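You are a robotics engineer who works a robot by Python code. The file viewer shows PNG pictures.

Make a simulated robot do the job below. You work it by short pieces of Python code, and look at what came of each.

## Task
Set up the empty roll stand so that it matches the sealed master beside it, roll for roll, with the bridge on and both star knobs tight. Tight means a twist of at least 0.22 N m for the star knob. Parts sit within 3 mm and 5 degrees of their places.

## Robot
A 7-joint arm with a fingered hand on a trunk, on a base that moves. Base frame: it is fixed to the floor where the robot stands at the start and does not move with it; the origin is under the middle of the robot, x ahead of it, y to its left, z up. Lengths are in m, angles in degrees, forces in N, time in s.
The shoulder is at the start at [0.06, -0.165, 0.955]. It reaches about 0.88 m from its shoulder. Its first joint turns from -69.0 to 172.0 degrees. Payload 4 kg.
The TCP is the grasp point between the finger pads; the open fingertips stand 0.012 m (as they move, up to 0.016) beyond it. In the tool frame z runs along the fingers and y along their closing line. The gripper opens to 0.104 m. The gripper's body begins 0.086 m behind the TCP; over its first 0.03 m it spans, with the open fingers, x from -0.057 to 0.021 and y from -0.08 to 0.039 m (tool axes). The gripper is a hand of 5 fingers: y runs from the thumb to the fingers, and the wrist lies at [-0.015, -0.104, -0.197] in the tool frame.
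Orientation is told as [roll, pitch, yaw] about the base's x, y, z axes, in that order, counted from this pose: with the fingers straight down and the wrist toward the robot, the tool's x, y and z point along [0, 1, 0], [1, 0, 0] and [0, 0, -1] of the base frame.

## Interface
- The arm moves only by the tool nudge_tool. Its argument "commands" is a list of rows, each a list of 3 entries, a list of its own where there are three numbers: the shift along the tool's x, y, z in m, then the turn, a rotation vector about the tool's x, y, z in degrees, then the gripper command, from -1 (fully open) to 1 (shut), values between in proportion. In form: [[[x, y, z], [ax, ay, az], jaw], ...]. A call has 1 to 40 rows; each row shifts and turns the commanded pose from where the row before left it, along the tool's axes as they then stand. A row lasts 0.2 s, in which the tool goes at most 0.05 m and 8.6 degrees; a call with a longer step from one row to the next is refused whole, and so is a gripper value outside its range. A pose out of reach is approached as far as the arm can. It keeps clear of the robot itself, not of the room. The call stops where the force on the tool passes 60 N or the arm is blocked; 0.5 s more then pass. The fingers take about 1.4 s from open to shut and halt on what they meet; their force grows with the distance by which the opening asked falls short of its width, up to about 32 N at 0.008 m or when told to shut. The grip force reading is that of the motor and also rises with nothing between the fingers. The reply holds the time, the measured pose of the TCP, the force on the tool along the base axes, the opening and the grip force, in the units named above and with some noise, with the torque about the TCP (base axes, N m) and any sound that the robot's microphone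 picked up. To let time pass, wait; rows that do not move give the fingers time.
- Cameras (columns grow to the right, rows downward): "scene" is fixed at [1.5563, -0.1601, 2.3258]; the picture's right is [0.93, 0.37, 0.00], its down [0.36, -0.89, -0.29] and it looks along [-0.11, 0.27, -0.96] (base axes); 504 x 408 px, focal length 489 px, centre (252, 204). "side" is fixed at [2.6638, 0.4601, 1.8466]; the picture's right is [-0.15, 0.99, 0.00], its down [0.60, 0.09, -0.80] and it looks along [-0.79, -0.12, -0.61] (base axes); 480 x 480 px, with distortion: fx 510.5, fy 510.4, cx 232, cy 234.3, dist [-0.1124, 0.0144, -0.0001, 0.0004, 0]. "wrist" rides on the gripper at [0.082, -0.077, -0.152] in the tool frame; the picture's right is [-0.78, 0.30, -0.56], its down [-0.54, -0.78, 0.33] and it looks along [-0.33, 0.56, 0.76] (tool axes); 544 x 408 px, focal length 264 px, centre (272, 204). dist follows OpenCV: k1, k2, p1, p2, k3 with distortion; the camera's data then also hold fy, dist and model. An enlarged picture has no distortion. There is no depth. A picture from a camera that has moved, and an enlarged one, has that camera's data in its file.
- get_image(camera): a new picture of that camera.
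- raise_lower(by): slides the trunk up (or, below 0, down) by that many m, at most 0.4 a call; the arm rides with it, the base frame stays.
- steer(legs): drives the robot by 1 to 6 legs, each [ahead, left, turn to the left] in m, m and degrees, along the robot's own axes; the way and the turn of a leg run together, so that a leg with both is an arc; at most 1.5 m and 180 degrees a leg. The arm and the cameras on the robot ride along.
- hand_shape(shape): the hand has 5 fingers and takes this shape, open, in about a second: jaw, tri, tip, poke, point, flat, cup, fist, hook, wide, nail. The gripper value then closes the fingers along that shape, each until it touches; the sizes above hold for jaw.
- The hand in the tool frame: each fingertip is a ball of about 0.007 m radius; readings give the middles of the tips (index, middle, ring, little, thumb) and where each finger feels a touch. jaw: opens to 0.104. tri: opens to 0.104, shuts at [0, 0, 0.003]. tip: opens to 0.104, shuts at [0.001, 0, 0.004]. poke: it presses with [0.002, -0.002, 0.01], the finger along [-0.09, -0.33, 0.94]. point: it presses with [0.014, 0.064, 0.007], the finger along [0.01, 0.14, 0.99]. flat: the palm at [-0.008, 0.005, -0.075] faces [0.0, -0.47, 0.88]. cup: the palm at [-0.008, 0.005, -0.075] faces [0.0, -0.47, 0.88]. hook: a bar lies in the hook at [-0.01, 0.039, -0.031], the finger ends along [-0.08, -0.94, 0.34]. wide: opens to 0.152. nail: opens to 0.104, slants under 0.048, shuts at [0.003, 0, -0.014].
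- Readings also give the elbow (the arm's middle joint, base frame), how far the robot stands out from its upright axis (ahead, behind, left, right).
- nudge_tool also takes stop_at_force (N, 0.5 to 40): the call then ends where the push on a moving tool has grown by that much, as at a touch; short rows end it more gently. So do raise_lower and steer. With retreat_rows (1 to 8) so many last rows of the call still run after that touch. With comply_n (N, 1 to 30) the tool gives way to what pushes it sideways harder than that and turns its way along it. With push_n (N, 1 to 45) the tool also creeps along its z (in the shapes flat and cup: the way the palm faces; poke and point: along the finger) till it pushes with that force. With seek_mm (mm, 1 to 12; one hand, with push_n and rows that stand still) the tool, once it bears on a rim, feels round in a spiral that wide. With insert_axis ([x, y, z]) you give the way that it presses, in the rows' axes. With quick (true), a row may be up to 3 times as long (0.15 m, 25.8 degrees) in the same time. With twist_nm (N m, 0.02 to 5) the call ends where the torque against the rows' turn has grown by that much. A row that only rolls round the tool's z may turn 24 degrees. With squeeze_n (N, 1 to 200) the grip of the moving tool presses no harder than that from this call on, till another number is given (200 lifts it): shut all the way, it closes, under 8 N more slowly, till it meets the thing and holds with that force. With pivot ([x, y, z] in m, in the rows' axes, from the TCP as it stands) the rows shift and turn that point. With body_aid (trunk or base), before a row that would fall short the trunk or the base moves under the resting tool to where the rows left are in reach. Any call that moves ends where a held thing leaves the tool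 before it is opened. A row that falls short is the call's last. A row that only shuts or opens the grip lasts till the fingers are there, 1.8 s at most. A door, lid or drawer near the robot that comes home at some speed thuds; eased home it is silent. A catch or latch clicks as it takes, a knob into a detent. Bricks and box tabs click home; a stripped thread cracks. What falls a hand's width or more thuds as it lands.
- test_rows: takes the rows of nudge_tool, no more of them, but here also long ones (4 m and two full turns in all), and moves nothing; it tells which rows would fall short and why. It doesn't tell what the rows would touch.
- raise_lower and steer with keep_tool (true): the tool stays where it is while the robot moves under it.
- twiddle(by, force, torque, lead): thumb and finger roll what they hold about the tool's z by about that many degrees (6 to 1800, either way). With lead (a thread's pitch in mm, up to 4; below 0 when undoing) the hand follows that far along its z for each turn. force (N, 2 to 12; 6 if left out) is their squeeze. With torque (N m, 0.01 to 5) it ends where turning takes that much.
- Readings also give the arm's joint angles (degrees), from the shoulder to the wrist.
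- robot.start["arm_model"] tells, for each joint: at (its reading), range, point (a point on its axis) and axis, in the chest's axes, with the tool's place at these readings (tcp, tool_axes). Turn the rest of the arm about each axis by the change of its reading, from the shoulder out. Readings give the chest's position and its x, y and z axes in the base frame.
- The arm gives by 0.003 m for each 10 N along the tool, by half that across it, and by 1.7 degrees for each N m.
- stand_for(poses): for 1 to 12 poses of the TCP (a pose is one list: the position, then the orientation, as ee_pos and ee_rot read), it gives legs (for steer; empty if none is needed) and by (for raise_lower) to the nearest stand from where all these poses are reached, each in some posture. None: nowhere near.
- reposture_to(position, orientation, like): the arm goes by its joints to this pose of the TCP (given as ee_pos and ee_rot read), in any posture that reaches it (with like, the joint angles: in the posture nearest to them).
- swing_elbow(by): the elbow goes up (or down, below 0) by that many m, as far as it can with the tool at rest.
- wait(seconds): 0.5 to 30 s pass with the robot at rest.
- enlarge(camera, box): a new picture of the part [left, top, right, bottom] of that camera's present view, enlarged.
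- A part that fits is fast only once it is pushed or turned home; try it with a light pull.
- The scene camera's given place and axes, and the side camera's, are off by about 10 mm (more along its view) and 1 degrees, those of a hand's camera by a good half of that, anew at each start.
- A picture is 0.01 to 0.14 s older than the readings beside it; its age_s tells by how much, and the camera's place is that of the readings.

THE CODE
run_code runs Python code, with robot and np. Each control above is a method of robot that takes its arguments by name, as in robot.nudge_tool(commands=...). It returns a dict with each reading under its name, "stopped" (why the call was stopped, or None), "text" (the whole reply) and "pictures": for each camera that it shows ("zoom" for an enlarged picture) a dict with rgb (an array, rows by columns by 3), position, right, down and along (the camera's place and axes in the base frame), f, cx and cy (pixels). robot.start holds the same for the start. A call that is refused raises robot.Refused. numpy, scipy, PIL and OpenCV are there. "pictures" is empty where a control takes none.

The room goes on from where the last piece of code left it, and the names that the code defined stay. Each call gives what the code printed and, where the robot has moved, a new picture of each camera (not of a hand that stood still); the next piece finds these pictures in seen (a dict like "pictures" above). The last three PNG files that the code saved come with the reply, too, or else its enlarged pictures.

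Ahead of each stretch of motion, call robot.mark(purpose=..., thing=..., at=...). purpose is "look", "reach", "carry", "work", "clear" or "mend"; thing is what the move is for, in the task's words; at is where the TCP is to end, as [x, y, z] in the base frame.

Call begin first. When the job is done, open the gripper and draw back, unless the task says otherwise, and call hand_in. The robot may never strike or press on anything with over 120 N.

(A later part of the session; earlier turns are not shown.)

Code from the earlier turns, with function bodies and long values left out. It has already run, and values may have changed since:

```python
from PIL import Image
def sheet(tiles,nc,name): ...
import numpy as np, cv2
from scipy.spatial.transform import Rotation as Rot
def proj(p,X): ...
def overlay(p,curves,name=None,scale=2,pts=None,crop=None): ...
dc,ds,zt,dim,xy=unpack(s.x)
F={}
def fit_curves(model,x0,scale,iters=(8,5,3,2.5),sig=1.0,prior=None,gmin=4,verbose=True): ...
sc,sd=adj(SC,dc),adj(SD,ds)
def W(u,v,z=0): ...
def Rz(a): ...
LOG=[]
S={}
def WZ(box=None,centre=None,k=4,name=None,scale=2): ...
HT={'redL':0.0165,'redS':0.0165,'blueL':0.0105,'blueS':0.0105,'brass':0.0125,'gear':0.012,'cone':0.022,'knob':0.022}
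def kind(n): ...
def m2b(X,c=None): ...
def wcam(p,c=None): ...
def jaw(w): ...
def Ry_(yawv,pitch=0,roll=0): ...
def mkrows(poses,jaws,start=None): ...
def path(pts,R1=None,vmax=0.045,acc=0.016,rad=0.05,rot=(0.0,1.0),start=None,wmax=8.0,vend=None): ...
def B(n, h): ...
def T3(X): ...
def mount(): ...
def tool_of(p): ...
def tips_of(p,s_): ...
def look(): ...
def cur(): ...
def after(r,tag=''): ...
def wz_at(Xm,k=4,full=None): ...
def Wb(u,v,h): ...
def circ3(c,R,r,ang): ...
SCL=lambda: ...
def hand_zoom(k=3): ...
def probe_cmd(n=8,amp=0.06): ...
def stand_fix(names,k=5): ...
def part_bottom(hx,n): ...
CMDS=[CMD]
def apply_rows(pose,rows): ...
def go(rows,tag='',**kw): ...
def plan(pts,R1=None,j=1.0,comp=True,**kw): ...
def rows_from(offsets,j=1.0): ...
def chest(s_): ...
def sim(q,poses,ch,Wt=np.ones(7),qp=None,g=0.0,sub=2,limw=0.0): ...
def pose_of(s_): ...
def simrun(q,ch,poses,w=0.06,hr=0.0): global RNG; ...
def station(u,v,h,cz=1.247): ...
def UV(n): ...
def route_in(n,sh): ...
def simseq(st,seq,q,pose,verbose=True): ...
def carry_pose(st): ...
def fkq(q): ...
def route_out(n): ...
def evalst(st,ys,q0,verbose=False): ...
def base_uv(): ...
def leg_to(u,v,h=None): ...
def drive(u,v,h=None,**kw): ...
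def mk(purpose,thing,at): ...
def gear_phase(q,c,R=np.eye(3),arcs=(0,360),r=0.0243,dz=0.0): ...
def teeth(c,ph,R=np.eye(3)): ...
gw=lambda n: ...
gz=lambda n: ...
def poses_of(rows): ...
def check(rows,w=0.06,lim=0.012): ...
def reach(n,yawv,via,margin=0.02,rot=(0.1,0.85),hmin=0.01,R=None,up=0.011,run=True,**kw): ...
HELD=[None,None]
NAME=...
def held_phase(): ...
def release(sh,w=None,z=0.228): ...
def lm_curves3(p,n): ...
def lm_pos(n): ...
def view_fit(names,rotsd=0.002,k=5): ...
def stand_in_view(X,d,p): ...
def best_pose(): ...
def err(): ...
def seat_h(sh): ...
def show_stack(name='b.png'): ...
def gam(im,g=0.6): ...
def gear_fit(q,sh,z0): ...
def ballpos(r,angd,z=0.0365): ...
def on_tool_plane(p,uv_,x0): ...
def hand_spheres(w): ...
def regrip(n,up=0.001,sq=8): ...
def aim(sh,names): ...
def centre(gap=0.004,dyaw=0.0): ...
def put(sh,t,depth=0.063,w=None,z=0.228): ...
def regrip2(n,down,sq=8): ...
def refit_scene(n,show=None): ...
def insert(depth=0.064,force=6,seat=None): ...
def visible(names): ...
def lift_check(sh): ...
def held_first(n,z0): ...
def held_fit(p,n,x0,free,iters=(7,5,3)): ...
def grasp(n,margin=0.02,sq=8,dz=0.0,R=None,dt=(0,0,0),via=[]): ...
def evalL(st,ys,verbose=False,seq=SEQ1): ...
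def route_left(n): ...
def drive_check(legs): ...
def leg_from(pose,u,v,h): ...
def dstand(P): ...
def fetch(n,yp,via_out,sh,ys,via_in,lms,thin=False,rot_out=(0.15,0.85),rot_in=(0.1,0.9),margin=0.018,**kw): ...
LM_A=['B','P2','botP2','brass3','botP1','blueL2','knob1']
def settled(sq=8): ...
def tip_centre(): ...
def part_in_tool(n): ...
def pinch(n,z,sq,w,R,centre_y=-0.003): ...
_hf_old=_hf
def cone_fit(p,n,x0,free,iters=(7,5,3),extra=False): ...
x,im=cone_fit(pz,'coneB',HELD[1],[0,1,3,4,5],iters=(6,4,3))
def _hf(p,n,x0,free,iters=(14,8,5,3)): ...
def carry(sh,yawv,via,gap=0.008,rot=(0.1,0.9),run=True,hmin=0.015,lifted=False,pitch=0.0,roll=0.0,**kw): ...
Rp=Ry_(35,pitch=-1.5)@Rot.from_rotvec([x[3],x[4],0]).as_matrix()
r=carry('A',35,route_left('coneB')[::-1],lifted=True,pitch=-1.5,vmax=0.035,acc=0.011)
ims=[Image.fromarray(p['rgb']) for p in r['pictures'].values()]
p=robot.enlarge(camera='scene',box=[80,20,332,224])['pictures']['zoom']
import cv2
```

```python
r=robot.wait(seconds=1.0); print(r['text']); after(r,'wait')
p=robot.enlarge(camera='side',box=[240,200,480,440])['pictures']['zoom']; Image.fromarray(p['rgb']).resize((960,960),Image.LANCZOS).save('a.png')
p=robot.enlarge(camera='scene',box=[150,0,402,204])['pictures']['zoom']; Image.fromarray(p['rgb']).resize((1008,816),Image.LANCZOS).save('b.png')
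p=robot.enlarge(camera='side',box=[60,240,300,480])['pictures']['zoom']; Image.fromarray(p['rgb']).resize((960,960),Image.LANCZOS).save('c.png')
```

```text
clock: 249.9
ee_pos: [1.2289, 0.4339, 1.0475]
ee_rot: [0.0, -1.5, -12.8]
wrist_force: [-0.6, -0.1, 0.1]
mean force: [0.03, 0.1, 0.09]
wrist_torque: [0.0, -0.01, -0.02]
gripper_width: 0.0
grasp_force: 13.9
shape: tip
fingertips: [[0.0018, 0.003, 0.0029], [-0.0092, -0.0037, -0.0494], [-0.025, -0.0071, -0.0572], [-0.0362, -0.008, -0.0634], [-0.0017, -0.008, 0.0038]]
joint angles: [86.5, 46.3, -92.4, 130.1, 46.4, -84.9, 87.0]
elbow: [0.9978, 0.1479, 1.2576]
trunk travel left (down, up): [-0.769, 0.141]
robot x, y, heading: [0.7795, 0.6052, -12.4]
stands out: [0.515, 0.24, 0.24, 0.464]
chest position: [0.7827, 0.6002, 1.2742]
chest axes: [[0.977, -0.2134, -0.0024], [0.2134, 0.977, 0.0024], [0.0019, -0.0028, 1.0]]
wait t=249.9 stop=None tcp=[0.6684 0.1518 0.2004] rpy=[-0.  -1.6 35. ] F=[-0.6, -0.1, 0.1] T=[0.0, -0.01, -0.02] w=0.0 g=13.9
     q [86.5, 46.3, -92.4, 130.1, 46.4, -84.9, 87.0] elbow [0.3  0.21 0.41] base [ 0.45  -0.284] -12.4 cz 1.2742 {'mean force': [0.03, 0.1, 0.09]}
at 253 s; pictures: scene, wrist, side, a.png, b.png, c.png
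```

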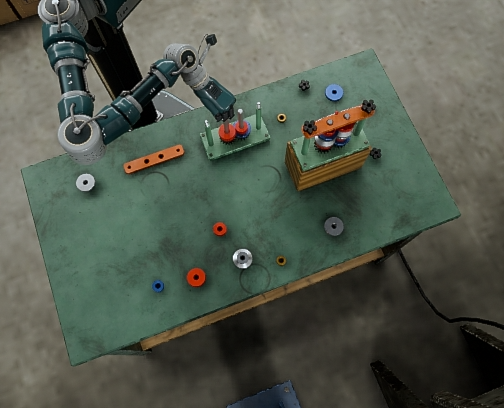

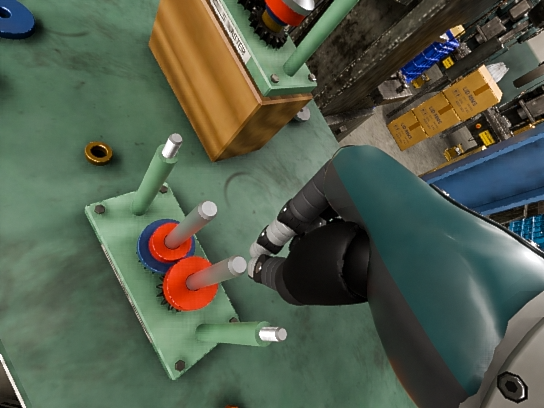

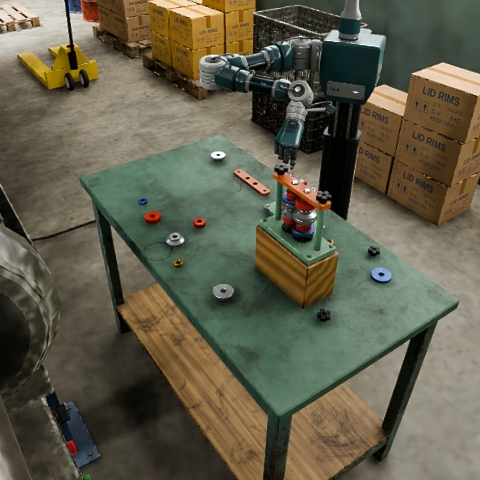

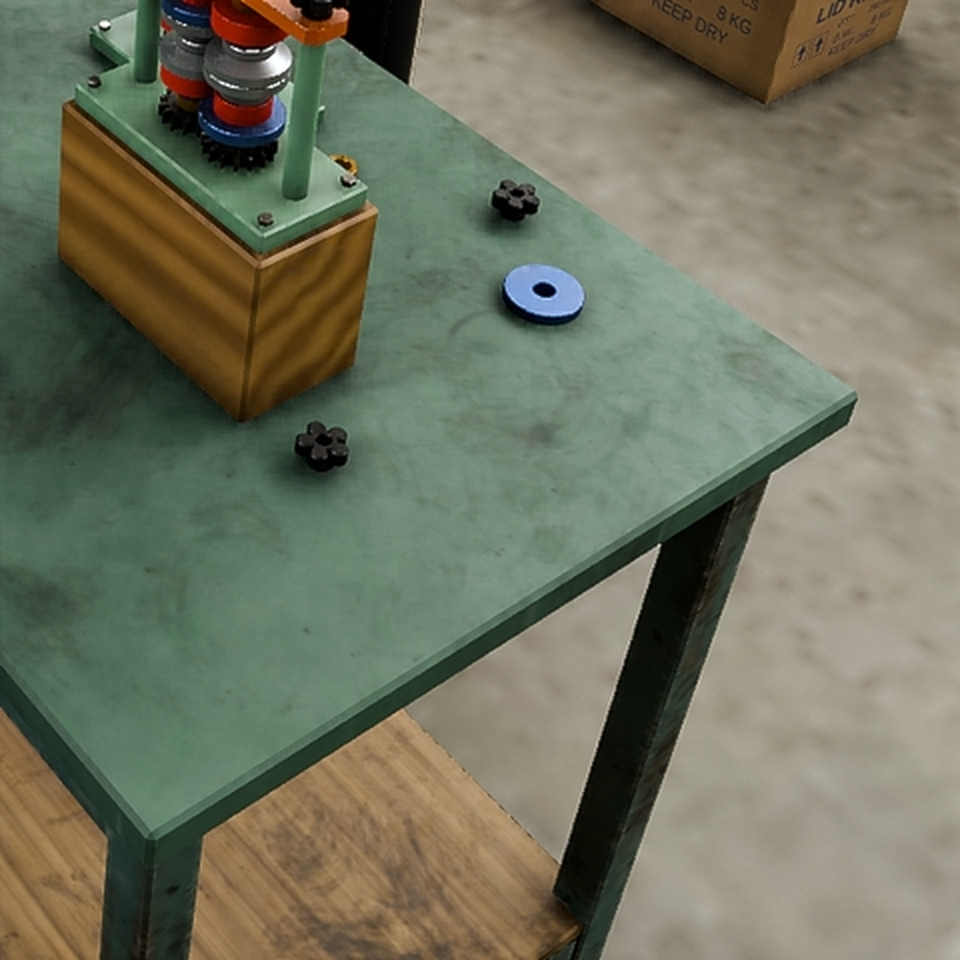

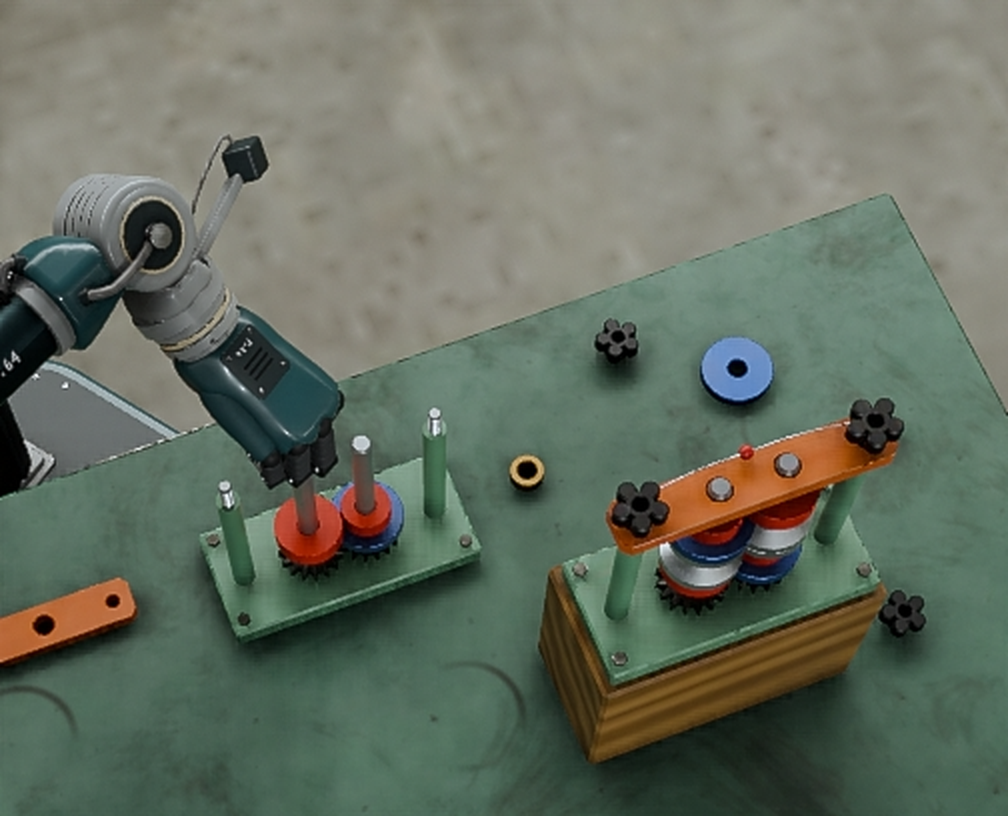

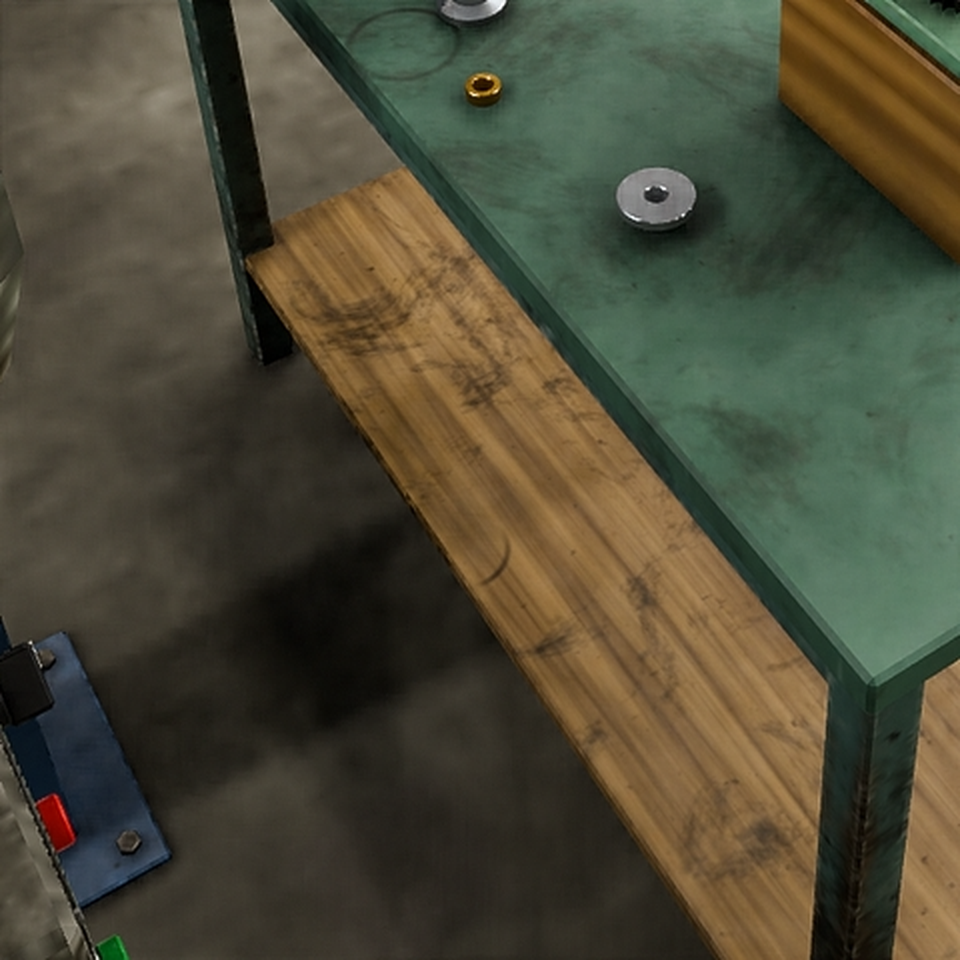

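```python
def Z(cam,box): return Image.fromarray(robot.enlarge(camera=cam,box=box)['pictures']['zoom']['rgb'])
ims=[Z('side',[0,60,160,220]),Z('side',[150,40,310,200]),Z('side',[320,120,480,280]),Z('side',[0,180,160,340]),Z('side',[320,260,480,420]),Z('side',[320,320,480,480])]
sheet(ims,3,'a.png')
ims=[Z('scene',[0,0,210,170]),Z('scene',[0,200,210,370]),Z('wrist',[0,290,157,408]),Z('wrist',[290,60,480,202])]
sheet([i.resize((544,420)) for i in ims],2,'b.png')
# floor map in table coordinates from both fixed cameras
us=np.arange(-1.6,2.6,0.005); vs=np.arange(2.0,-2.0,-0.005); U_,V_=np.meshgrid(us,vs)
o=W(0,0,zt); eu=W(1,0,zt)-o; ev=W(0,1,zt)-o
P=o+U_.reshape(-1,1)*eu+V_.reshape(-1,1)*ev; P[:,2]=zt-0.851/0.987
maps=[]
for cam,c in(('scene',sc),('side',sd)):
    im=robot.get_image(camera=cam)['pictures'][cam]['rgb']; uvp=proj(c,P).reshape(*U_.shape,2).astype(np.float32)
    front=((P-c['position'])@c['along']).reshape(U_.shape)>0.7*np.linalg.norm(P-c['position'],axis=1).reshape(U_.shape)
    m=cv2.remap(im,uvp[...,0],uvp[...,1],cv2.INTER_LINEAR); m[~front]=0
    m=np.ascontiguousarray(m); f=lambda u,v:(int((u+1.6)/0.005),int((2.0-v)/0.005))
    cv2.rectangle(m,f(0,0),f(1.27,0.66),(255,255,0),1); cv2.circle(m,f(0.45,-0.284),48,(255,0,255),1); cv2.circle(m,f(0.669,0.149),3,(255,0,0),-1)
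    maps.append(m)
Image.fromarray(np.hstack(maps)).save('c.png')
```

```text
at 261 s; pictures: a.png, b.png, c.png
```

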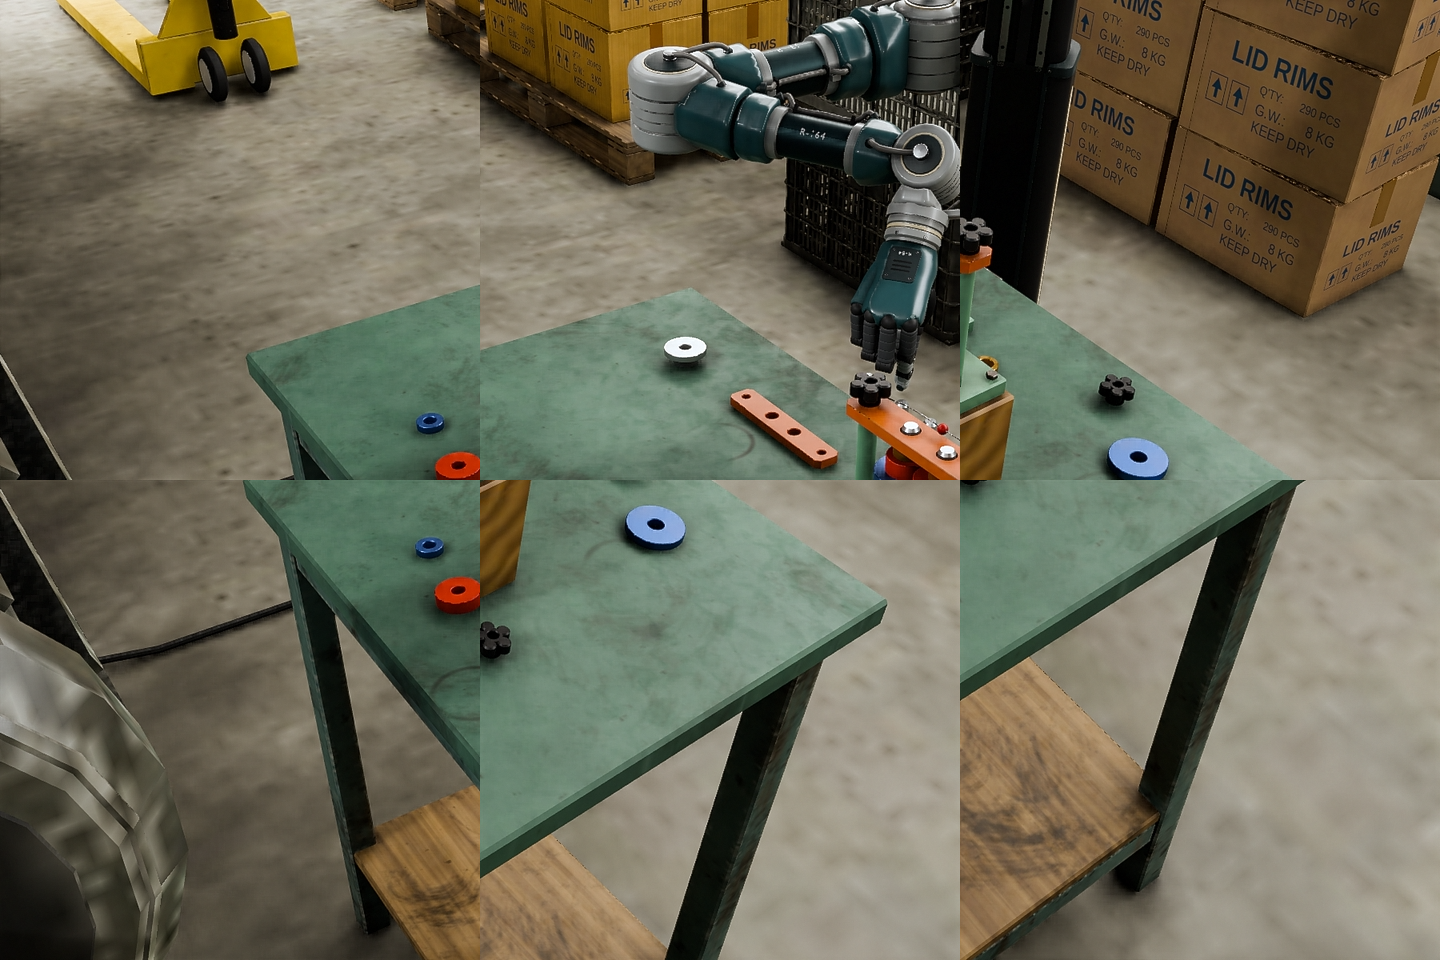

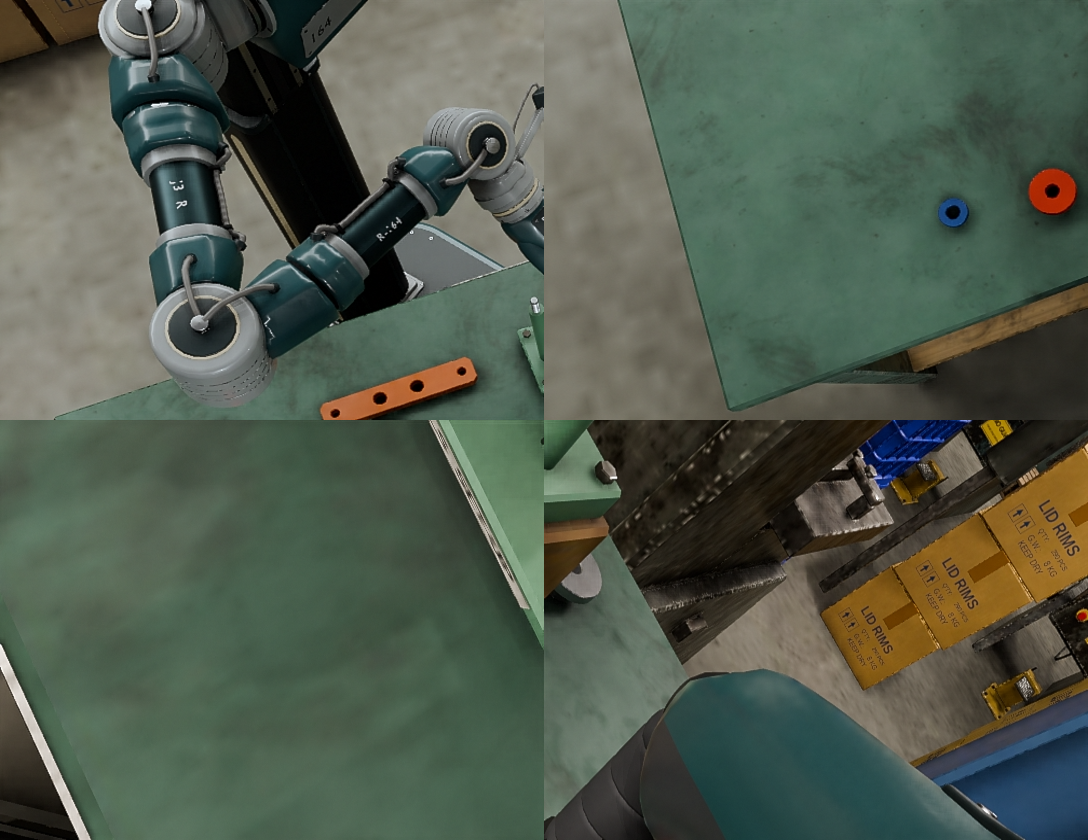

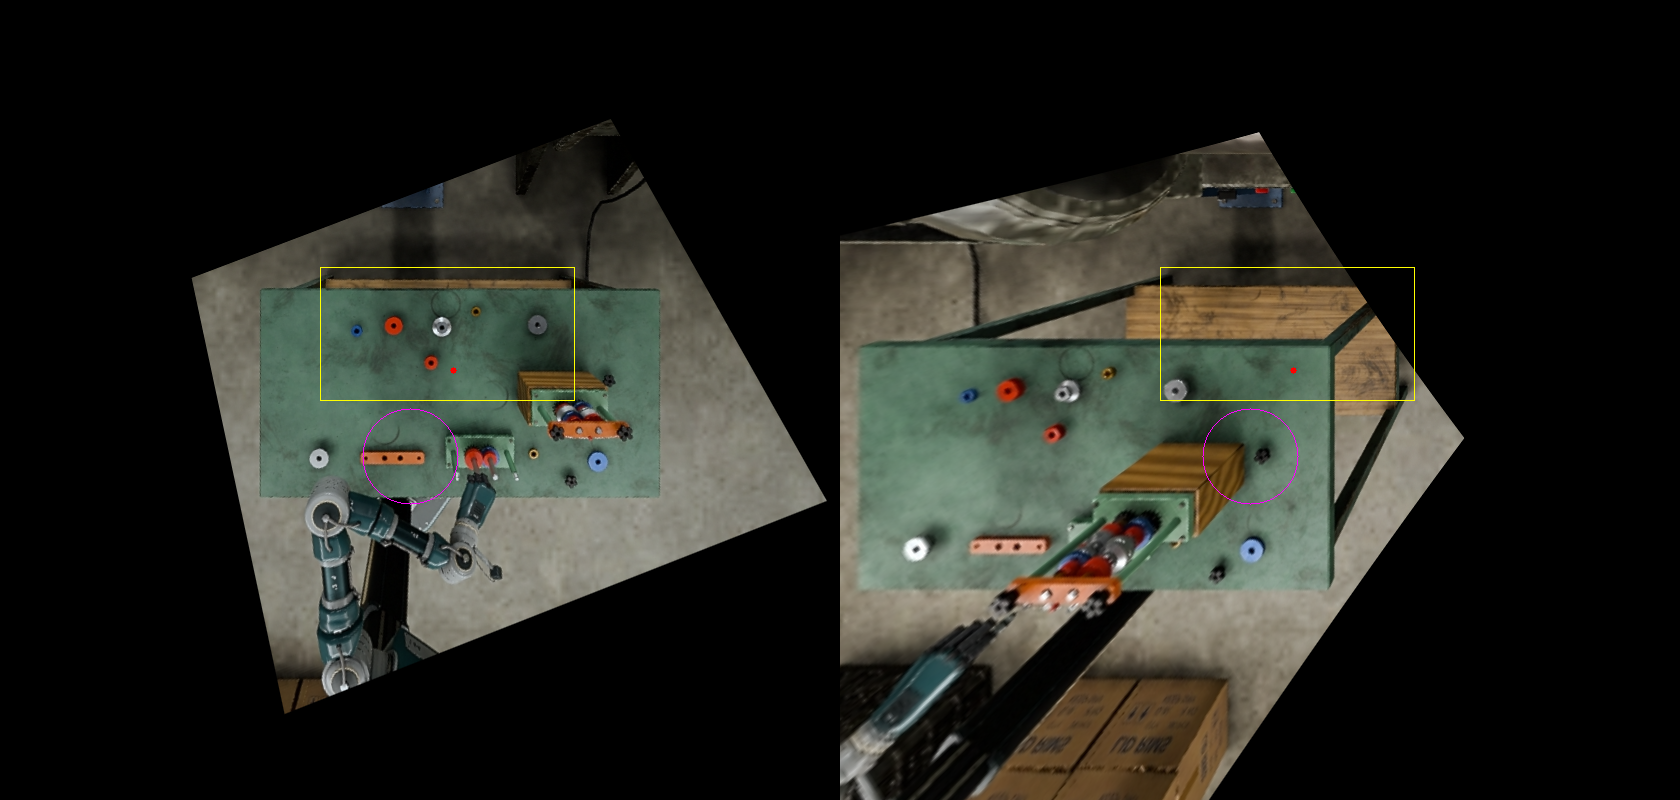

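```python
tgt=Wb(0.82,-0.10,0.25)
rows=plan([B('A',0.235),tgt],Ry_(35),j=jaw(0.06),comp=False,rad=0.06)
ok,res=check(rows,0.06)
if ok:
    mk('mend','steel cone roll',tgt); r=go(rows,'look')
    Image.fromarray(S['full']['rgb']).resize((1088,816),Image.LANCZOS).save('a.png')
```

```text
sim [  94.   -7.  -88.  113.   61. -107.  116.] [0.59 0.11 0.45] {'armM': 0.268, 'armS': 0.198, 'handM': 0.154, 'handS': 0.037, 'err': 0.0, 'tab': 0.361, 'dq': 8.605}
10 rows: every row is in reach
look t=264.1 stop=None tcp=[ 0.8227 -0.1001  0.2527] rpy=[ 0.2 -0.3 34.9] F=[-0.2, 0.3, 0.1] T=[-0.02, 0.0, -0.05] w=0.0605 g=0.0
     q [101.8, -7.0, -91.7, 113.2, 67.0, -101.3, 118.8] elbow [0.59 0.1  0.49] base [ 0.45  -0.284] -12.4 cz 1.2676 
     true-cmd mm [ 1.5  1.5 -0.4] deg [ 0.12 -0.35 -0.1 ]
at 264 s; pictures: scene, wrist, side, a.png
```

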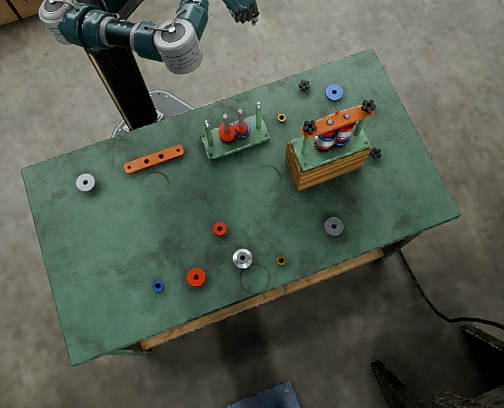

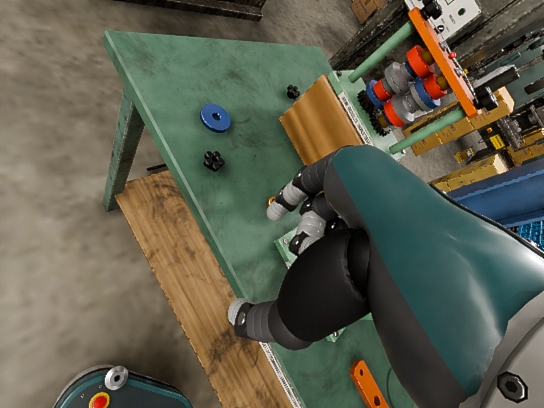

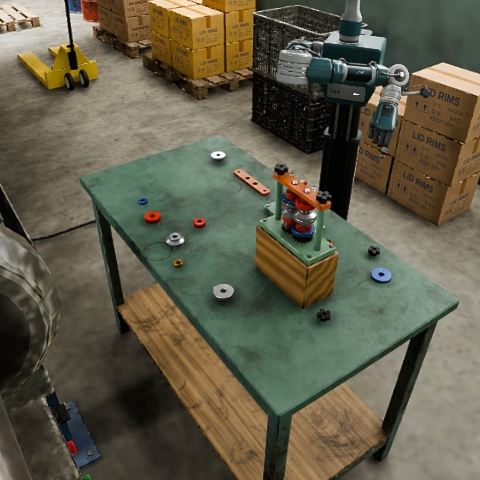

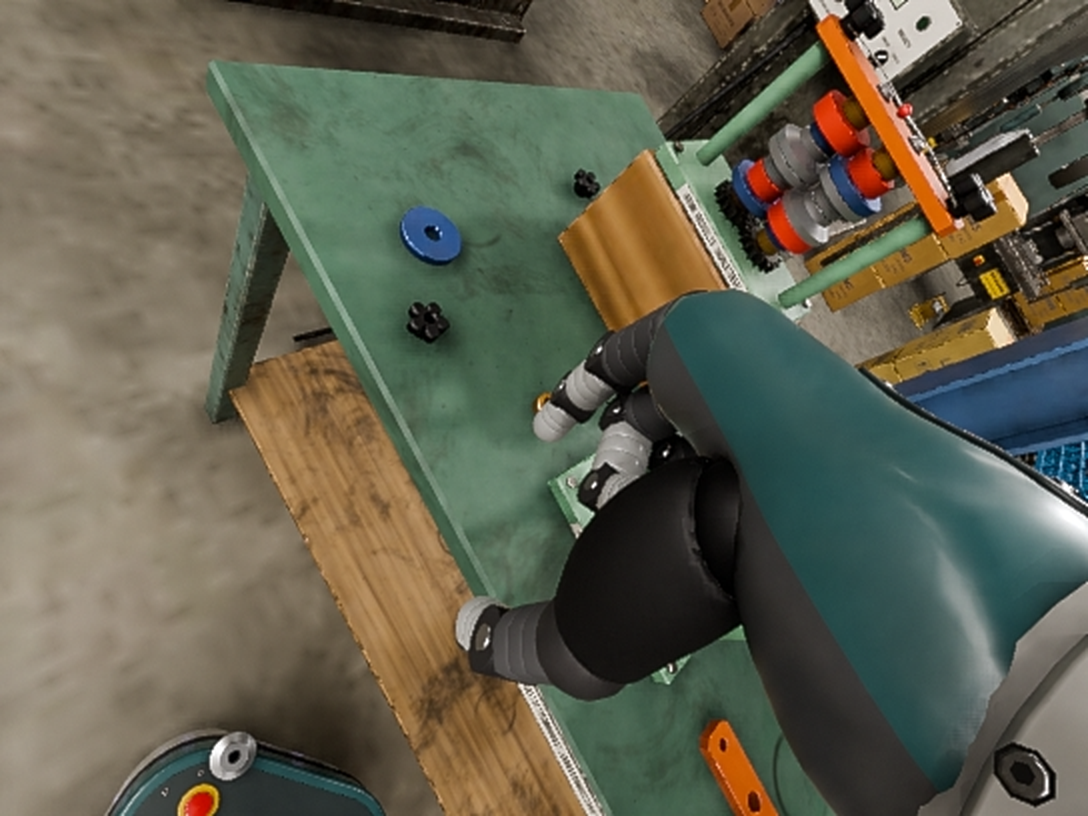

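```python
t0=robot.get_image(camera='wrist'); print({k:v for k,v in t0.items() if k!='pictures'})
pc1=WZ(centre=(117,378),k=8,name='a.png',scale=1.6); pc2=WZ(centre=(117,378),k=8,name='b.png',scale=1.6); pc3=WZ(box=[30,290,200,408],name='c.png',scale=2)
print({k:v for k,v in pc1.items() if k!='rgb'})
print(S['text'] if 'text' in S else '')
```

```text
{'stopped': None, 'text': 'taken', 'taken': ''}
{'position': array([1.1158, 0.8166, 1.2522]), 'right': array([ 0.1122, -0.8235,  0.556 ]), 'down': array([-0.8744, -0.3477, -0.3384]), 'along': array([ 0.472 , -0.4483, -0.7591]), 'f': 2114.0, 'cx': 1512.0, 'cy': -1188.0, 'age_s': 0.046, 'ee': (array([1.1728, 0.7188, 1.1004]), array([  0.2,  -0.3, -12.9]))}
at 264 s; pictures: a.png, b.png, c.png
```

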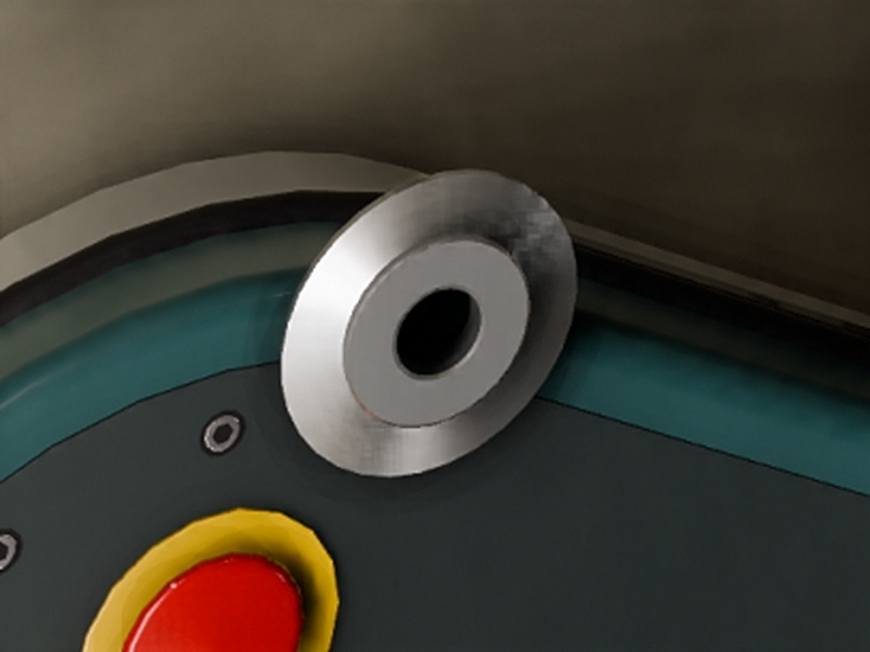

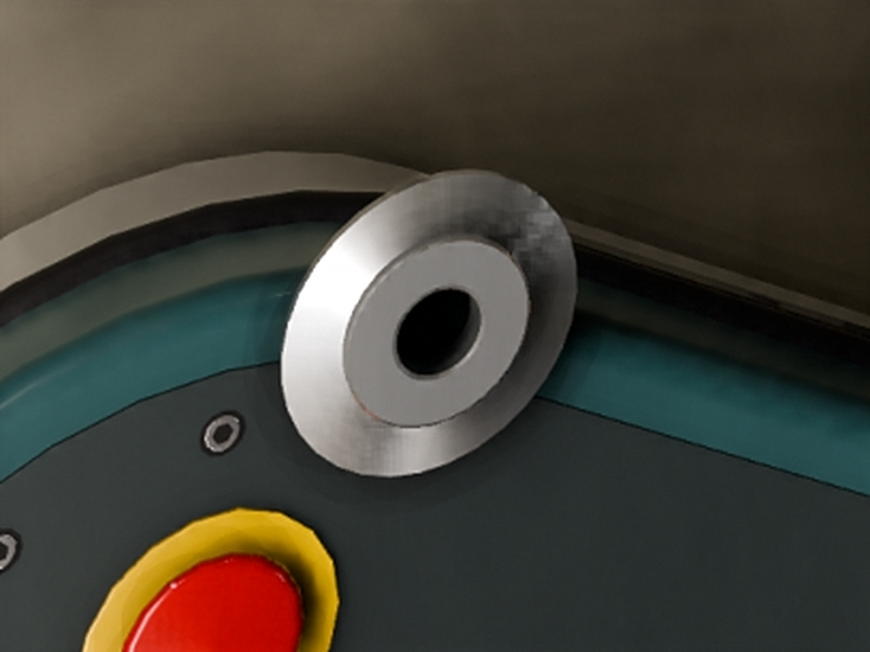

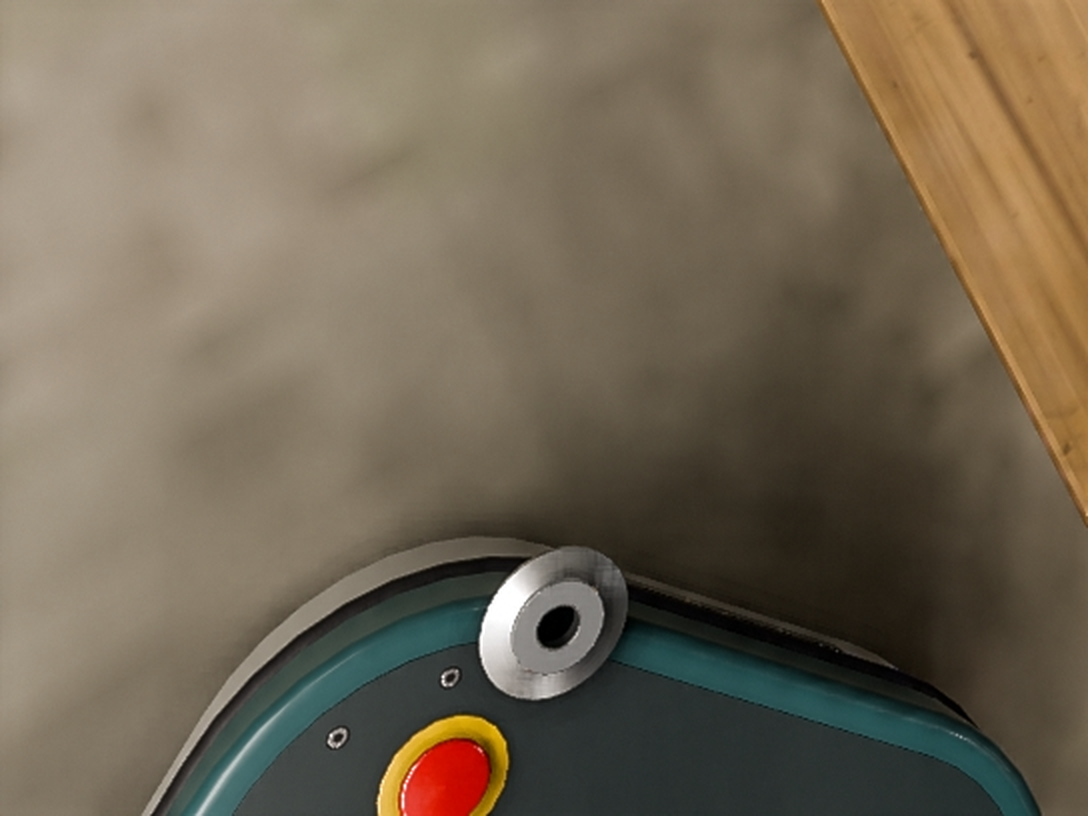

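```python
q=wcam(pc1); k=SCL()
def ray(q,u,v):
    d=q['along']+q['right']*(u-q['cx'])/q['f']+q['down']*(v-q['cy'])/q['f']; return d/np.linalg.norm(d)
d=ray(q,436/1.6,333/1.6)
for z in (0.2,0.25,0.3,0.35):
    c=q['position']+d*(z-q['position'][2])/d[2]; C=proj(q,circ3(c-[0,0,0.0145],np.eye(3),0.029*k,np.linspace(0,6.28,60))); print(z,c.round(3),(np.ptp(C,axis=0)*1.6).round(0))
```

```text
0.2 [0.978 0.655 0.2  ] [275. 282.]
0.25 [0.985 0.662 0.25 ] [288. 295.]
0.3 [0.991 0.67  0.3  ] [303. 311.]
0.35 [0.998 0.677 0.35 ] [320. 328.]
at 264 s; pictures: none, as the robot has not moved
```

```python
aa=np.linspace(0,6.28,70)
def cmodel(q):
    def model(x):
        c=x[:3]; Rp=Rot.from_rotvec([x[3],x[4],0]).as_matrix() if len(x)>3 else np.eye(3)
        return [(q,circ3(c-Rp@[0,0,0.0145*k],Rp,0.029*k,aa)),(q,circ3(c-Rp@[0,0,0.0005],Rp,0.018*k,aa))]
    return model
z=0.285; c=q['position']+d*(z-q['position'][2])/d[2]
x3=fit_curves(cmodel(q),c,0.001,iters=(6,4,3)); print(x3)
x5=fit_curves(cmodel(q),np.r_[x3,0,0],0.001,iters=(4,3)); print(x5[:3],np.degrees(x5[3:]))
overlay(q,[C for _,C in cmodel(q)(x3)],'a.png',scale=1.6)
bx,by,bh=S['robot x, y, heading']; CB=x3.copy(); print('in base axes',(CB-[bx,by,0])@Rz(bh),'uv',T3(CB))
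for dz in (-0.015,0.0,0.02,0.05,0.1):
    for yaw in (0,45,90,135,180,-45):
        r_=robot.stand_for(poses=[[*map(float,CB+[0,0,dz]),0,0,float(((bh+yaw+180)%360)-180)]])
        print(dz,yaw,r_['text'].replace('\n',' | ')[:200])
```

```text
fit med res 0.41 n 132 / 140
[0.9878 0.6654 0.2746]
fit med res 0.3 n 134 / 140
[0.9877 0.6657 0.274 ] [-1.8015 -0.0377]
in base axes [0.1905 0.1036 0.2746] uv [[ 0.6468 -0.1868 -0.5836]]
-0.015 0 legs: [] | by: -0.4
-0.015 45 legs: [] | by: -0.4
-0.015 90 legs: [] | by: -0.4
-0.015 135 legs: [] | by: -0.4
-0.015 180 legs: [] | by: -0.5
-0.015 -45 legs: [] | by: -0.4
0.0 0 legs: [] | by: -0.4
0.0 45 legs: [] | by: -0.3
0.0 90 legs: [] | by: -0.4
0.0 135 legs: [] | by: -0.4
0.0 180 legs: [] | by: -0.5
0.0 -45 legs: [] | by: -0.4
0.02 0 legs: [] | by: -0.4
0.02 45 legs: [] | by: -0.3
0.02 90 legs: [] | by: -0.3
0.02 135 legs: [] | by: -0.4
0.02 180 legs: [] | by: -0.4
0.02 -45 legs: [] | by: -0.4
0.05 0 legs: [] | by: -0.3
0.05 45 legs: [] | by: -0.3
0.05 90 legs: [] | by: -0.3
0.05 135 legs: [] | by: -0.3
0.05 180 legs: [] | by: -0.4
0.05 -45 legs: [] | by: -0.4
0.1 0 legs: [] | by: -0.3
0.1 45 legs: [] | by: -0.2
0.1 90 legs: [] | by: -0.3
0.1 135 legs: [] | by: -0.3
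0.1 180 legs: [] | by: -0.4
0.1 -45 legs: [] | by: -0.3
at 264 s; pictures: scene, wrist, side, a.png
```

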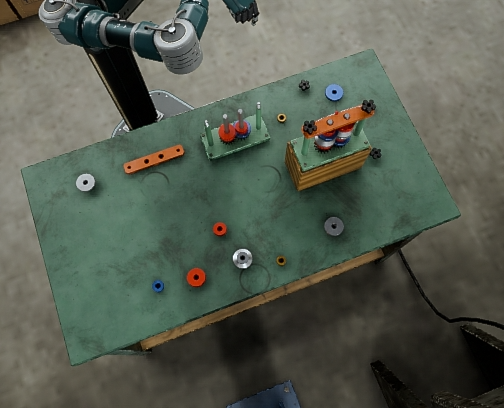

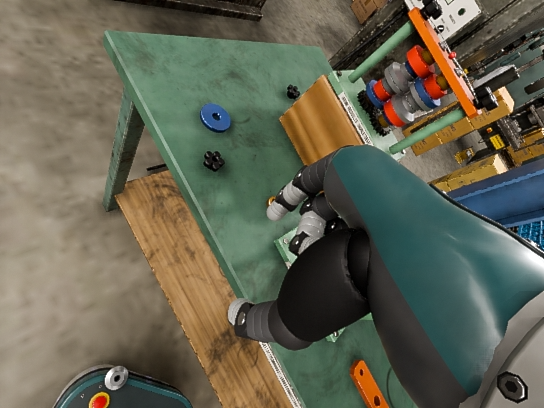

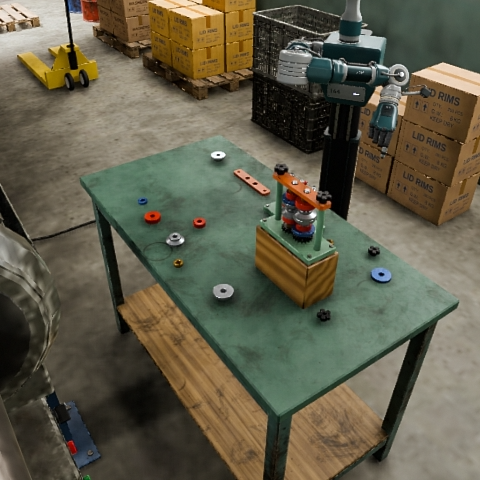

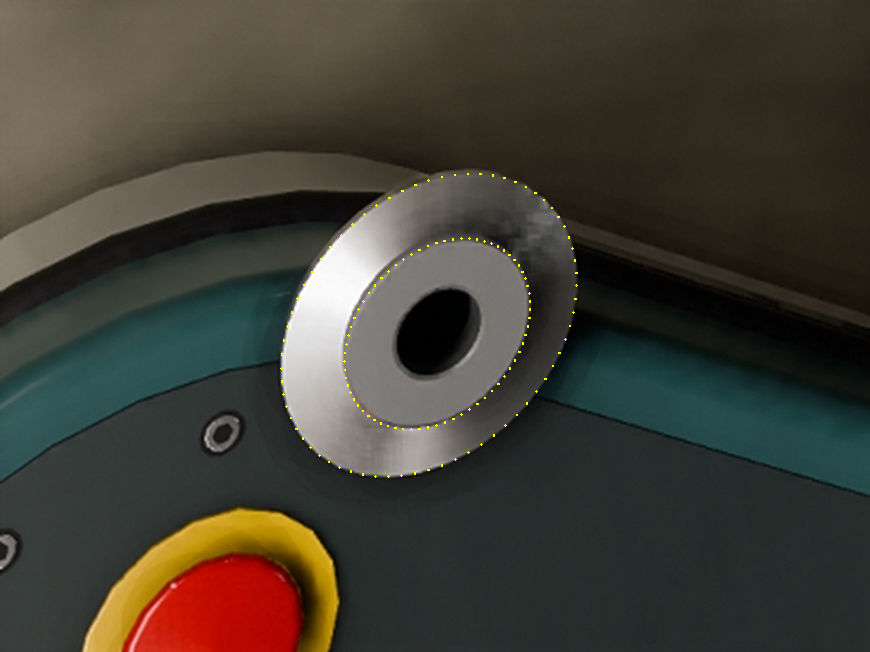

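```python
for L in LOG[-42:]:
    p=T3(L['ee_pos'])[0]
    tc=L.get('touch'); 
    print(L['clock'],L['shape'],p.round(4),L['ee_rot'][:2],'Fz',L['wrist_force'][2],'w',L['gripper_width'],'g',L['grasp_force'],L['stopped'])
    if tc: print('      tips',[(np.array(L['fingertips'][i])*1000).round(1).tolist() for i in(0,1,4)],'touch',[None if tc[i] is None else (np.array(tc[i])*1000).round(1).tolist() for i in (0,1,4)])
```

```text
129.5 tri [1.1834 0.5729 0.0111] [0.0, -0.3] Fz -0.4 w 0.0268 g 6.5 None
      tips [[8.0, 18.6, 3.7], [-8.7, 18.1, 3.6], [0.0, -24.1, 3.1]] touch [[6.8, 13.9, 4.5], [-6.4, 13.0, 3.8], [1.4, -18.1, 2.7]]
130.4 tri [1.1833 0.5729 0.0109] [0.1, -0.3] Fz -0.5 w 0.0268 g 7.8 None
      tips [[9.1, 18.5, 4.2], [-8.7, 18.1, 3.6], [0.0, -24.1, 3.1]] touch [[6.9, 13.4, 4.3], [-6.6, 12.5, 4.4], [1.2, -18.1, 2.9]]
131.7 tri [1.1834 0.5722 0.027 ] [0.1, -0.2] Fz -0.7 w 0.0269 g 7.5 None
      tips [[9.1, 18.5, 4.2], [-8.7, 18.1, 3.6], [0.0, -24.1, 3.1]] touch [[7.2, 14.3, 4.7], [-7.3, 13.4, 4.1], [1.1, -18.7, 3.6]]
137.7 tri [0.6674 0.1483 0.1948] [0.0, -0.1] Fz -0.7 w 0.028 g 8.0 None
      tips [[8.5, 18.9, 4.1], [-8.7, 17.8, 3.1], [-0.8, -23.7, 2.8]] touch [[8.5, 13.9, 4.3], [-7.1, 12.0, 2.9], [1.5, -17.9, 3.1]]
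142.8 tri [0.6668 0.1474 0.1053] [-0.1, -0.2] Fz -0.3 w 0.0262 g 7.9 None
      tips [[9.1, 18.0, 3.2], [-9.0, 18.3, 3.4], [0.1, -23.3, 3.0]] touch [[7.4, 14.3, 3.7], [-7.7, 13.4, 4.2], [0.0, -18.8, 3.9]]
146.0 tri [0.669  0.1485 0.2308] [-0.1, -0.2] Fz 1.0 w 0.0458 g 0.1 None
150.6 tri [1.1947 0.1522 0.0225] [-0.3, 0.1] Fz -0.7 w 0.078 g 0.1 None
153.4 tri [1.1942 0.1525 0.0105] [0.1, -0.2] Fz 0.5 w 0.0517 g 7.4 None
      tips [[9.2, 30.9, 4.3], [-8.6, 31.0, 3.9], [-0.5, -35.4, 2.9]] touch [[8.2, 26.7, 3.8], [-7.1, 27.0, 3.6], [1.6, -31.0, 2.4]]
154.9 tri [1.1933 0.1523 0.0273] [0.1, -0.2] Fz -2.3 w 0.0516 g 7.8 None
      tips [[9.2, 30.9, 4.3], [-8.6, 31.0, 3.9], [-0.1, -37.7, 2.5]] touch [[8.1, 26.0, 3.7], [-6.8, 25.2, 4.0], [1.5, -30.7, 3.4]]
159.3 tri [0.7182 0.1482 0.1919] [-0.2, 0.1] Fz -1.8 w 0.0516 g 8.4 None
      tips [[9.2, 30.9, 4.3], [-8.6, 31.0, 3.9], [-0.1, -37.7, 2.5]] touch [[7.7, 25.6, 3.9], [-5.7, 25.5, 4.2], [0.6, -31.2, 3.7]]
163.0 tri [0.7171 0.1461 0.1312] [-0.2, 0.3] Fz 1.1 w 0.0437 g 7.6 stopped in row 16: the force on the tool changed by as much as was asked; the commanded pose now lies on the row's line, as far along as the tool got
      tips [[9.1, 29.3, 4.9], [-9.0, 28.1, 2.9], [0.5, -29.5, 3.8]] touch [[7.8, 24.0, 4.7], [-6.5, 22.9, 5.2], [-2.3, -30.7, 9.9]]
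166.0 tri [0.7174 0.1467 0.2321] [-0.2, 0.2] Fz 0.0 w 0.0696 g 0.0 None
171.0 tri [1.2186 0.3133 0.0245] [-0.1, 0.3] Fz 0.5 w 0.0575 g 0.0 None
174.0 tri [1.2196 0.3156 0.0147] [0.2, 0.0] Fz 0.1 w 0.0326 g 5.9 None
      tips [[8.9, 21.2, 3.4], [-8.9, 21.9, 4.4], [-0.2, -26.6, 2.1]] touch [[6.6, 16.7, 3.9], [-5.9, 17.3, 3.9], [0.0, -20.8, 3.1]]
174.7 tri [1.2195 0.3156 0.0147] [0.2, 0.0] Fz 0.1 w 0.0326 g 5.7 None
      tips [[8.9, 21.2, 3.4], [-8.9, 21.9, 4.4], [-0.2, -26.6, 2.1]] touch [[7.1, 16.8, 3.7], [-6.3, 17.2, 3.9], [0.0, -20.4, 3.3]]
175.4 tri [1.2195 0.3156 0.0147] [0.2, 0.0] Fz -0.3 w 0.0326 g 6.0 None
      tips [[8.9, 21.2, 3.4], [-8.9, 21.9, 4.4], [-0.2, -26.6, 2.1]] touch [[6.9, 17.2, 3.5], [-6.6, 16.4, 3.7], [-0.4, -21.4, 3.5]]
176.6 tri [1.2204 0.3138 0.03  ] [0.3, 0.0] Fz -1.5 w 0.0326 g 7.6 None
      tips [[8.6, 22.2, 3.6], [-8.9, 21.9, 4.4], [0.9, -25.3, 3.3]] touch [[6.5, 16.4, 3.6], [-5.5, 16.8, 4.0], [0.1, -21.6, 2.9]]
181.7 tri [0.7159 0.1488 0.1945] [-0.3, 0.1] Fz -1.8 w 0.0314 g 8.4 None
      tips [[8.6, 22.2, 3.6], [-8.9, 21.9, 4.4], [-0.7, -26.6, 3.0]] touch [[7.6, 17.0, 4.5], [-6.3, 17.8, 4.0], [-0.3, -19.2, 2.8]]
185.9 tri [0.7169 0.1496 0.1075] [-0.3, 0.1] Fz -1.1 w 0.0325 g 7.8 None
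      tips [[8.6, 22.2, 3.6], [-8.9, 21.9, 4.4], [0.2, -24.4, 3.8]] touch [[7.5, 17.0, 3.9], [-5.6, 17.7, 3.9], [-0.1, -20.4, 2.9]]
188.7 tri [0.7182 0.15   0.2388] [-0.3, 0.1] Fz 0.6 w 0.051 g 0.0 None
197.1 tri [0.1713 0.4935 0.2396] [-0.2, 0.1] Fz 0.7 w 0.051 g 0.0 None
200.7 tri [0.2299 0.397  0.0239] [0.2, 0.0] Fz 0.2 w 0.0723 g 0.1 None
203.8 tri [0.2266 0.3969 0.0147] [0.2, 0.0] Fz -0.1 w 0.0449 g 7.8 None
      tips [[8.5, 29.0, 4.2], [-8.5, 28.3, 4.5], [-0.4, -32.9, 3.0]] touch [[9.0, 25.3, 4.2], [-5.1, 24.4, 3.5], [-0.5, -27.2, 2.8]]
208.0 tri [0.6667 0.1525 0.1929] [0.1, -0.3] Fz -2.1 w 0.0449 g 8.1 None
      tips [[8.5, 29.0, 4.2], [-8.5, 28.3, 4.5], [0.0, -32.1, 3.2]] touch [[9.3, 25.0, 4.2], [-6.1, 23.6, 4.6], [0.2, -27.0, 3.5]]
212.3 tri [0.6666 0.1515 0.1093] [0.0, -0.3] Fz -2.5 w 0.0455 g 7.9 None
      tips [[8.5, 29.0, 4.2], [-8.5, 28.3, 4.5], [-1.0, -33.6, 3.3]] touch [[9.1, 24.7, 4.4], [-6.4, 23.5, 4.1], [-0.7, -27.2, 3.6]]
215.7 tri [0.6694 0.1505 0.2296] [0.1, -0.3] Fz 0.0 w 0.0653 g 0.1 None
220.5 tri [0.2277 0.5665 0.0352] [0.2, 0.0] Fz 0.8 w 0.0538 g 0.1 None
223.6 tri [0.2256 0.5672 0.0241] [0.3, -0.3] Fz 3.4 w 0.0269 g 8.3 None
      tips [[8.9, 19.3, 4.5], [-8.6, 17.5, 5.6], [-0.2, -29.1, 3.5]] touch [None, [-4.0, 15.2, 13.0], [-0.8, -23.4, 4.0]]
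224.4 tri [0.2249 0.5672 0.0246] [0.1, -0.3] Fz 4.4 w 0.0258 g 8.3 None
      tips [[7.3, 16.7, 3.7], [-8.2, 17.1, 4.8], [0.4, -27.2, 3.3]] touch [[7.3, 13.0, 3.7], [-4.3, 14.7, 10.8], [-1.0, -21.6, 3.7]]
226.3 tri [0.2266 0.5674 0.0383] [0.2, 0.0] Fz -0.2 w 0.008 g 0.1 stopped in row 4: the held thing left the tool; the commanded pose is now the measured one
227.3 tri [0.2247 0.5656 0.0459] [0.2, 0.0] Fz 0.1 w 0.0391 g 0.1 None
228.2 tip [0.2246 0.5657 0.046 ] [0.2, 0.0] Fz 0.1 w 0.0956 g 0.0 None
230.3 tip [0.2231 0.5663 0.0335] [0.2, 0.0] Fz -0.2 w 0.0511 g 0.0 None
233.2 tip [0.2273 0.5672 0.0231] [-0.1, 0.0] Fz 1.2 w 0.0298 g 3.5 None
      tips [[-0.3, 19.9, 3.3], [-9.3, -2.6, -53.9], [0.2, -27.0, 3.0]] touch [[1.6, 19.5, 8.5], None, [1.1, -21.0, 2.7]]
234.0 tip [0.227  0.5673 0.0231] [-0.1, 0.0] Fz 2.1 w 0.031 g 2.9 None
      tips [[-0.3, 19.9, 3.3], [-7.4, -4.3, -53.5], [0.2, -27.0, 3.0]] touch [[1.8, 19.8, 7.7], None, [0.4, -21.0, 3.5]]
235.5 tip [0.2265 0.568  0.0357] [-0.1, 0.1] Fz -0.8 w 0.0166 g 0.0 stopped in row 4: the held thing left the tool; the commanded pose is now the measured one
237.0 tip [0.2265 0.5679 0.0356] [-0.1, 0.1] Fz 0.4 w 0.0476 g 0.0 None
240.2 tip [0.2292 0.5698 0.021 ] [-0.1, -1.6] Fz 2.0 w 0.0299 g 12.7 None
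      tips [[0.6, 19.2, 4.5], [-8.1, -3.0, -57.7], [-0.1, -27.2, 3.0]] touch [[0.8, 15.9, 5.5], None, [0.0, -21.7, 4.1]]
241.4 tip [0.2299 0.57   0.0382] [-0.1, -1.6] Fz -3.1 w 0.0292 g 13.9 None
      tips [[0.6, 19.2, 4.5], [-8.1, -3.5, -59.5], [-0.1, -26.0, 3.3]] touch [[1.0, 14.9, 3.1], None, [1.9, -21.3, 2.4]]
246.5 tip [0.6681 0.1507 0.2019] [0.0, -1.8] Fz 1.0 w 0.0229 g 13.5 None
249.9 tip [0.6686 0.1515 0.1996] [0.0, -1.5] Fz 0.1 w 0.0 g 13.9 None
264.1 tip [ 0.8217 -0.0998  0.2533] [0.2, -0.3] Fz 0.1 w 0.0605 g 0.0 None
at 264 s; pictures: none, as the robot has not moved
```

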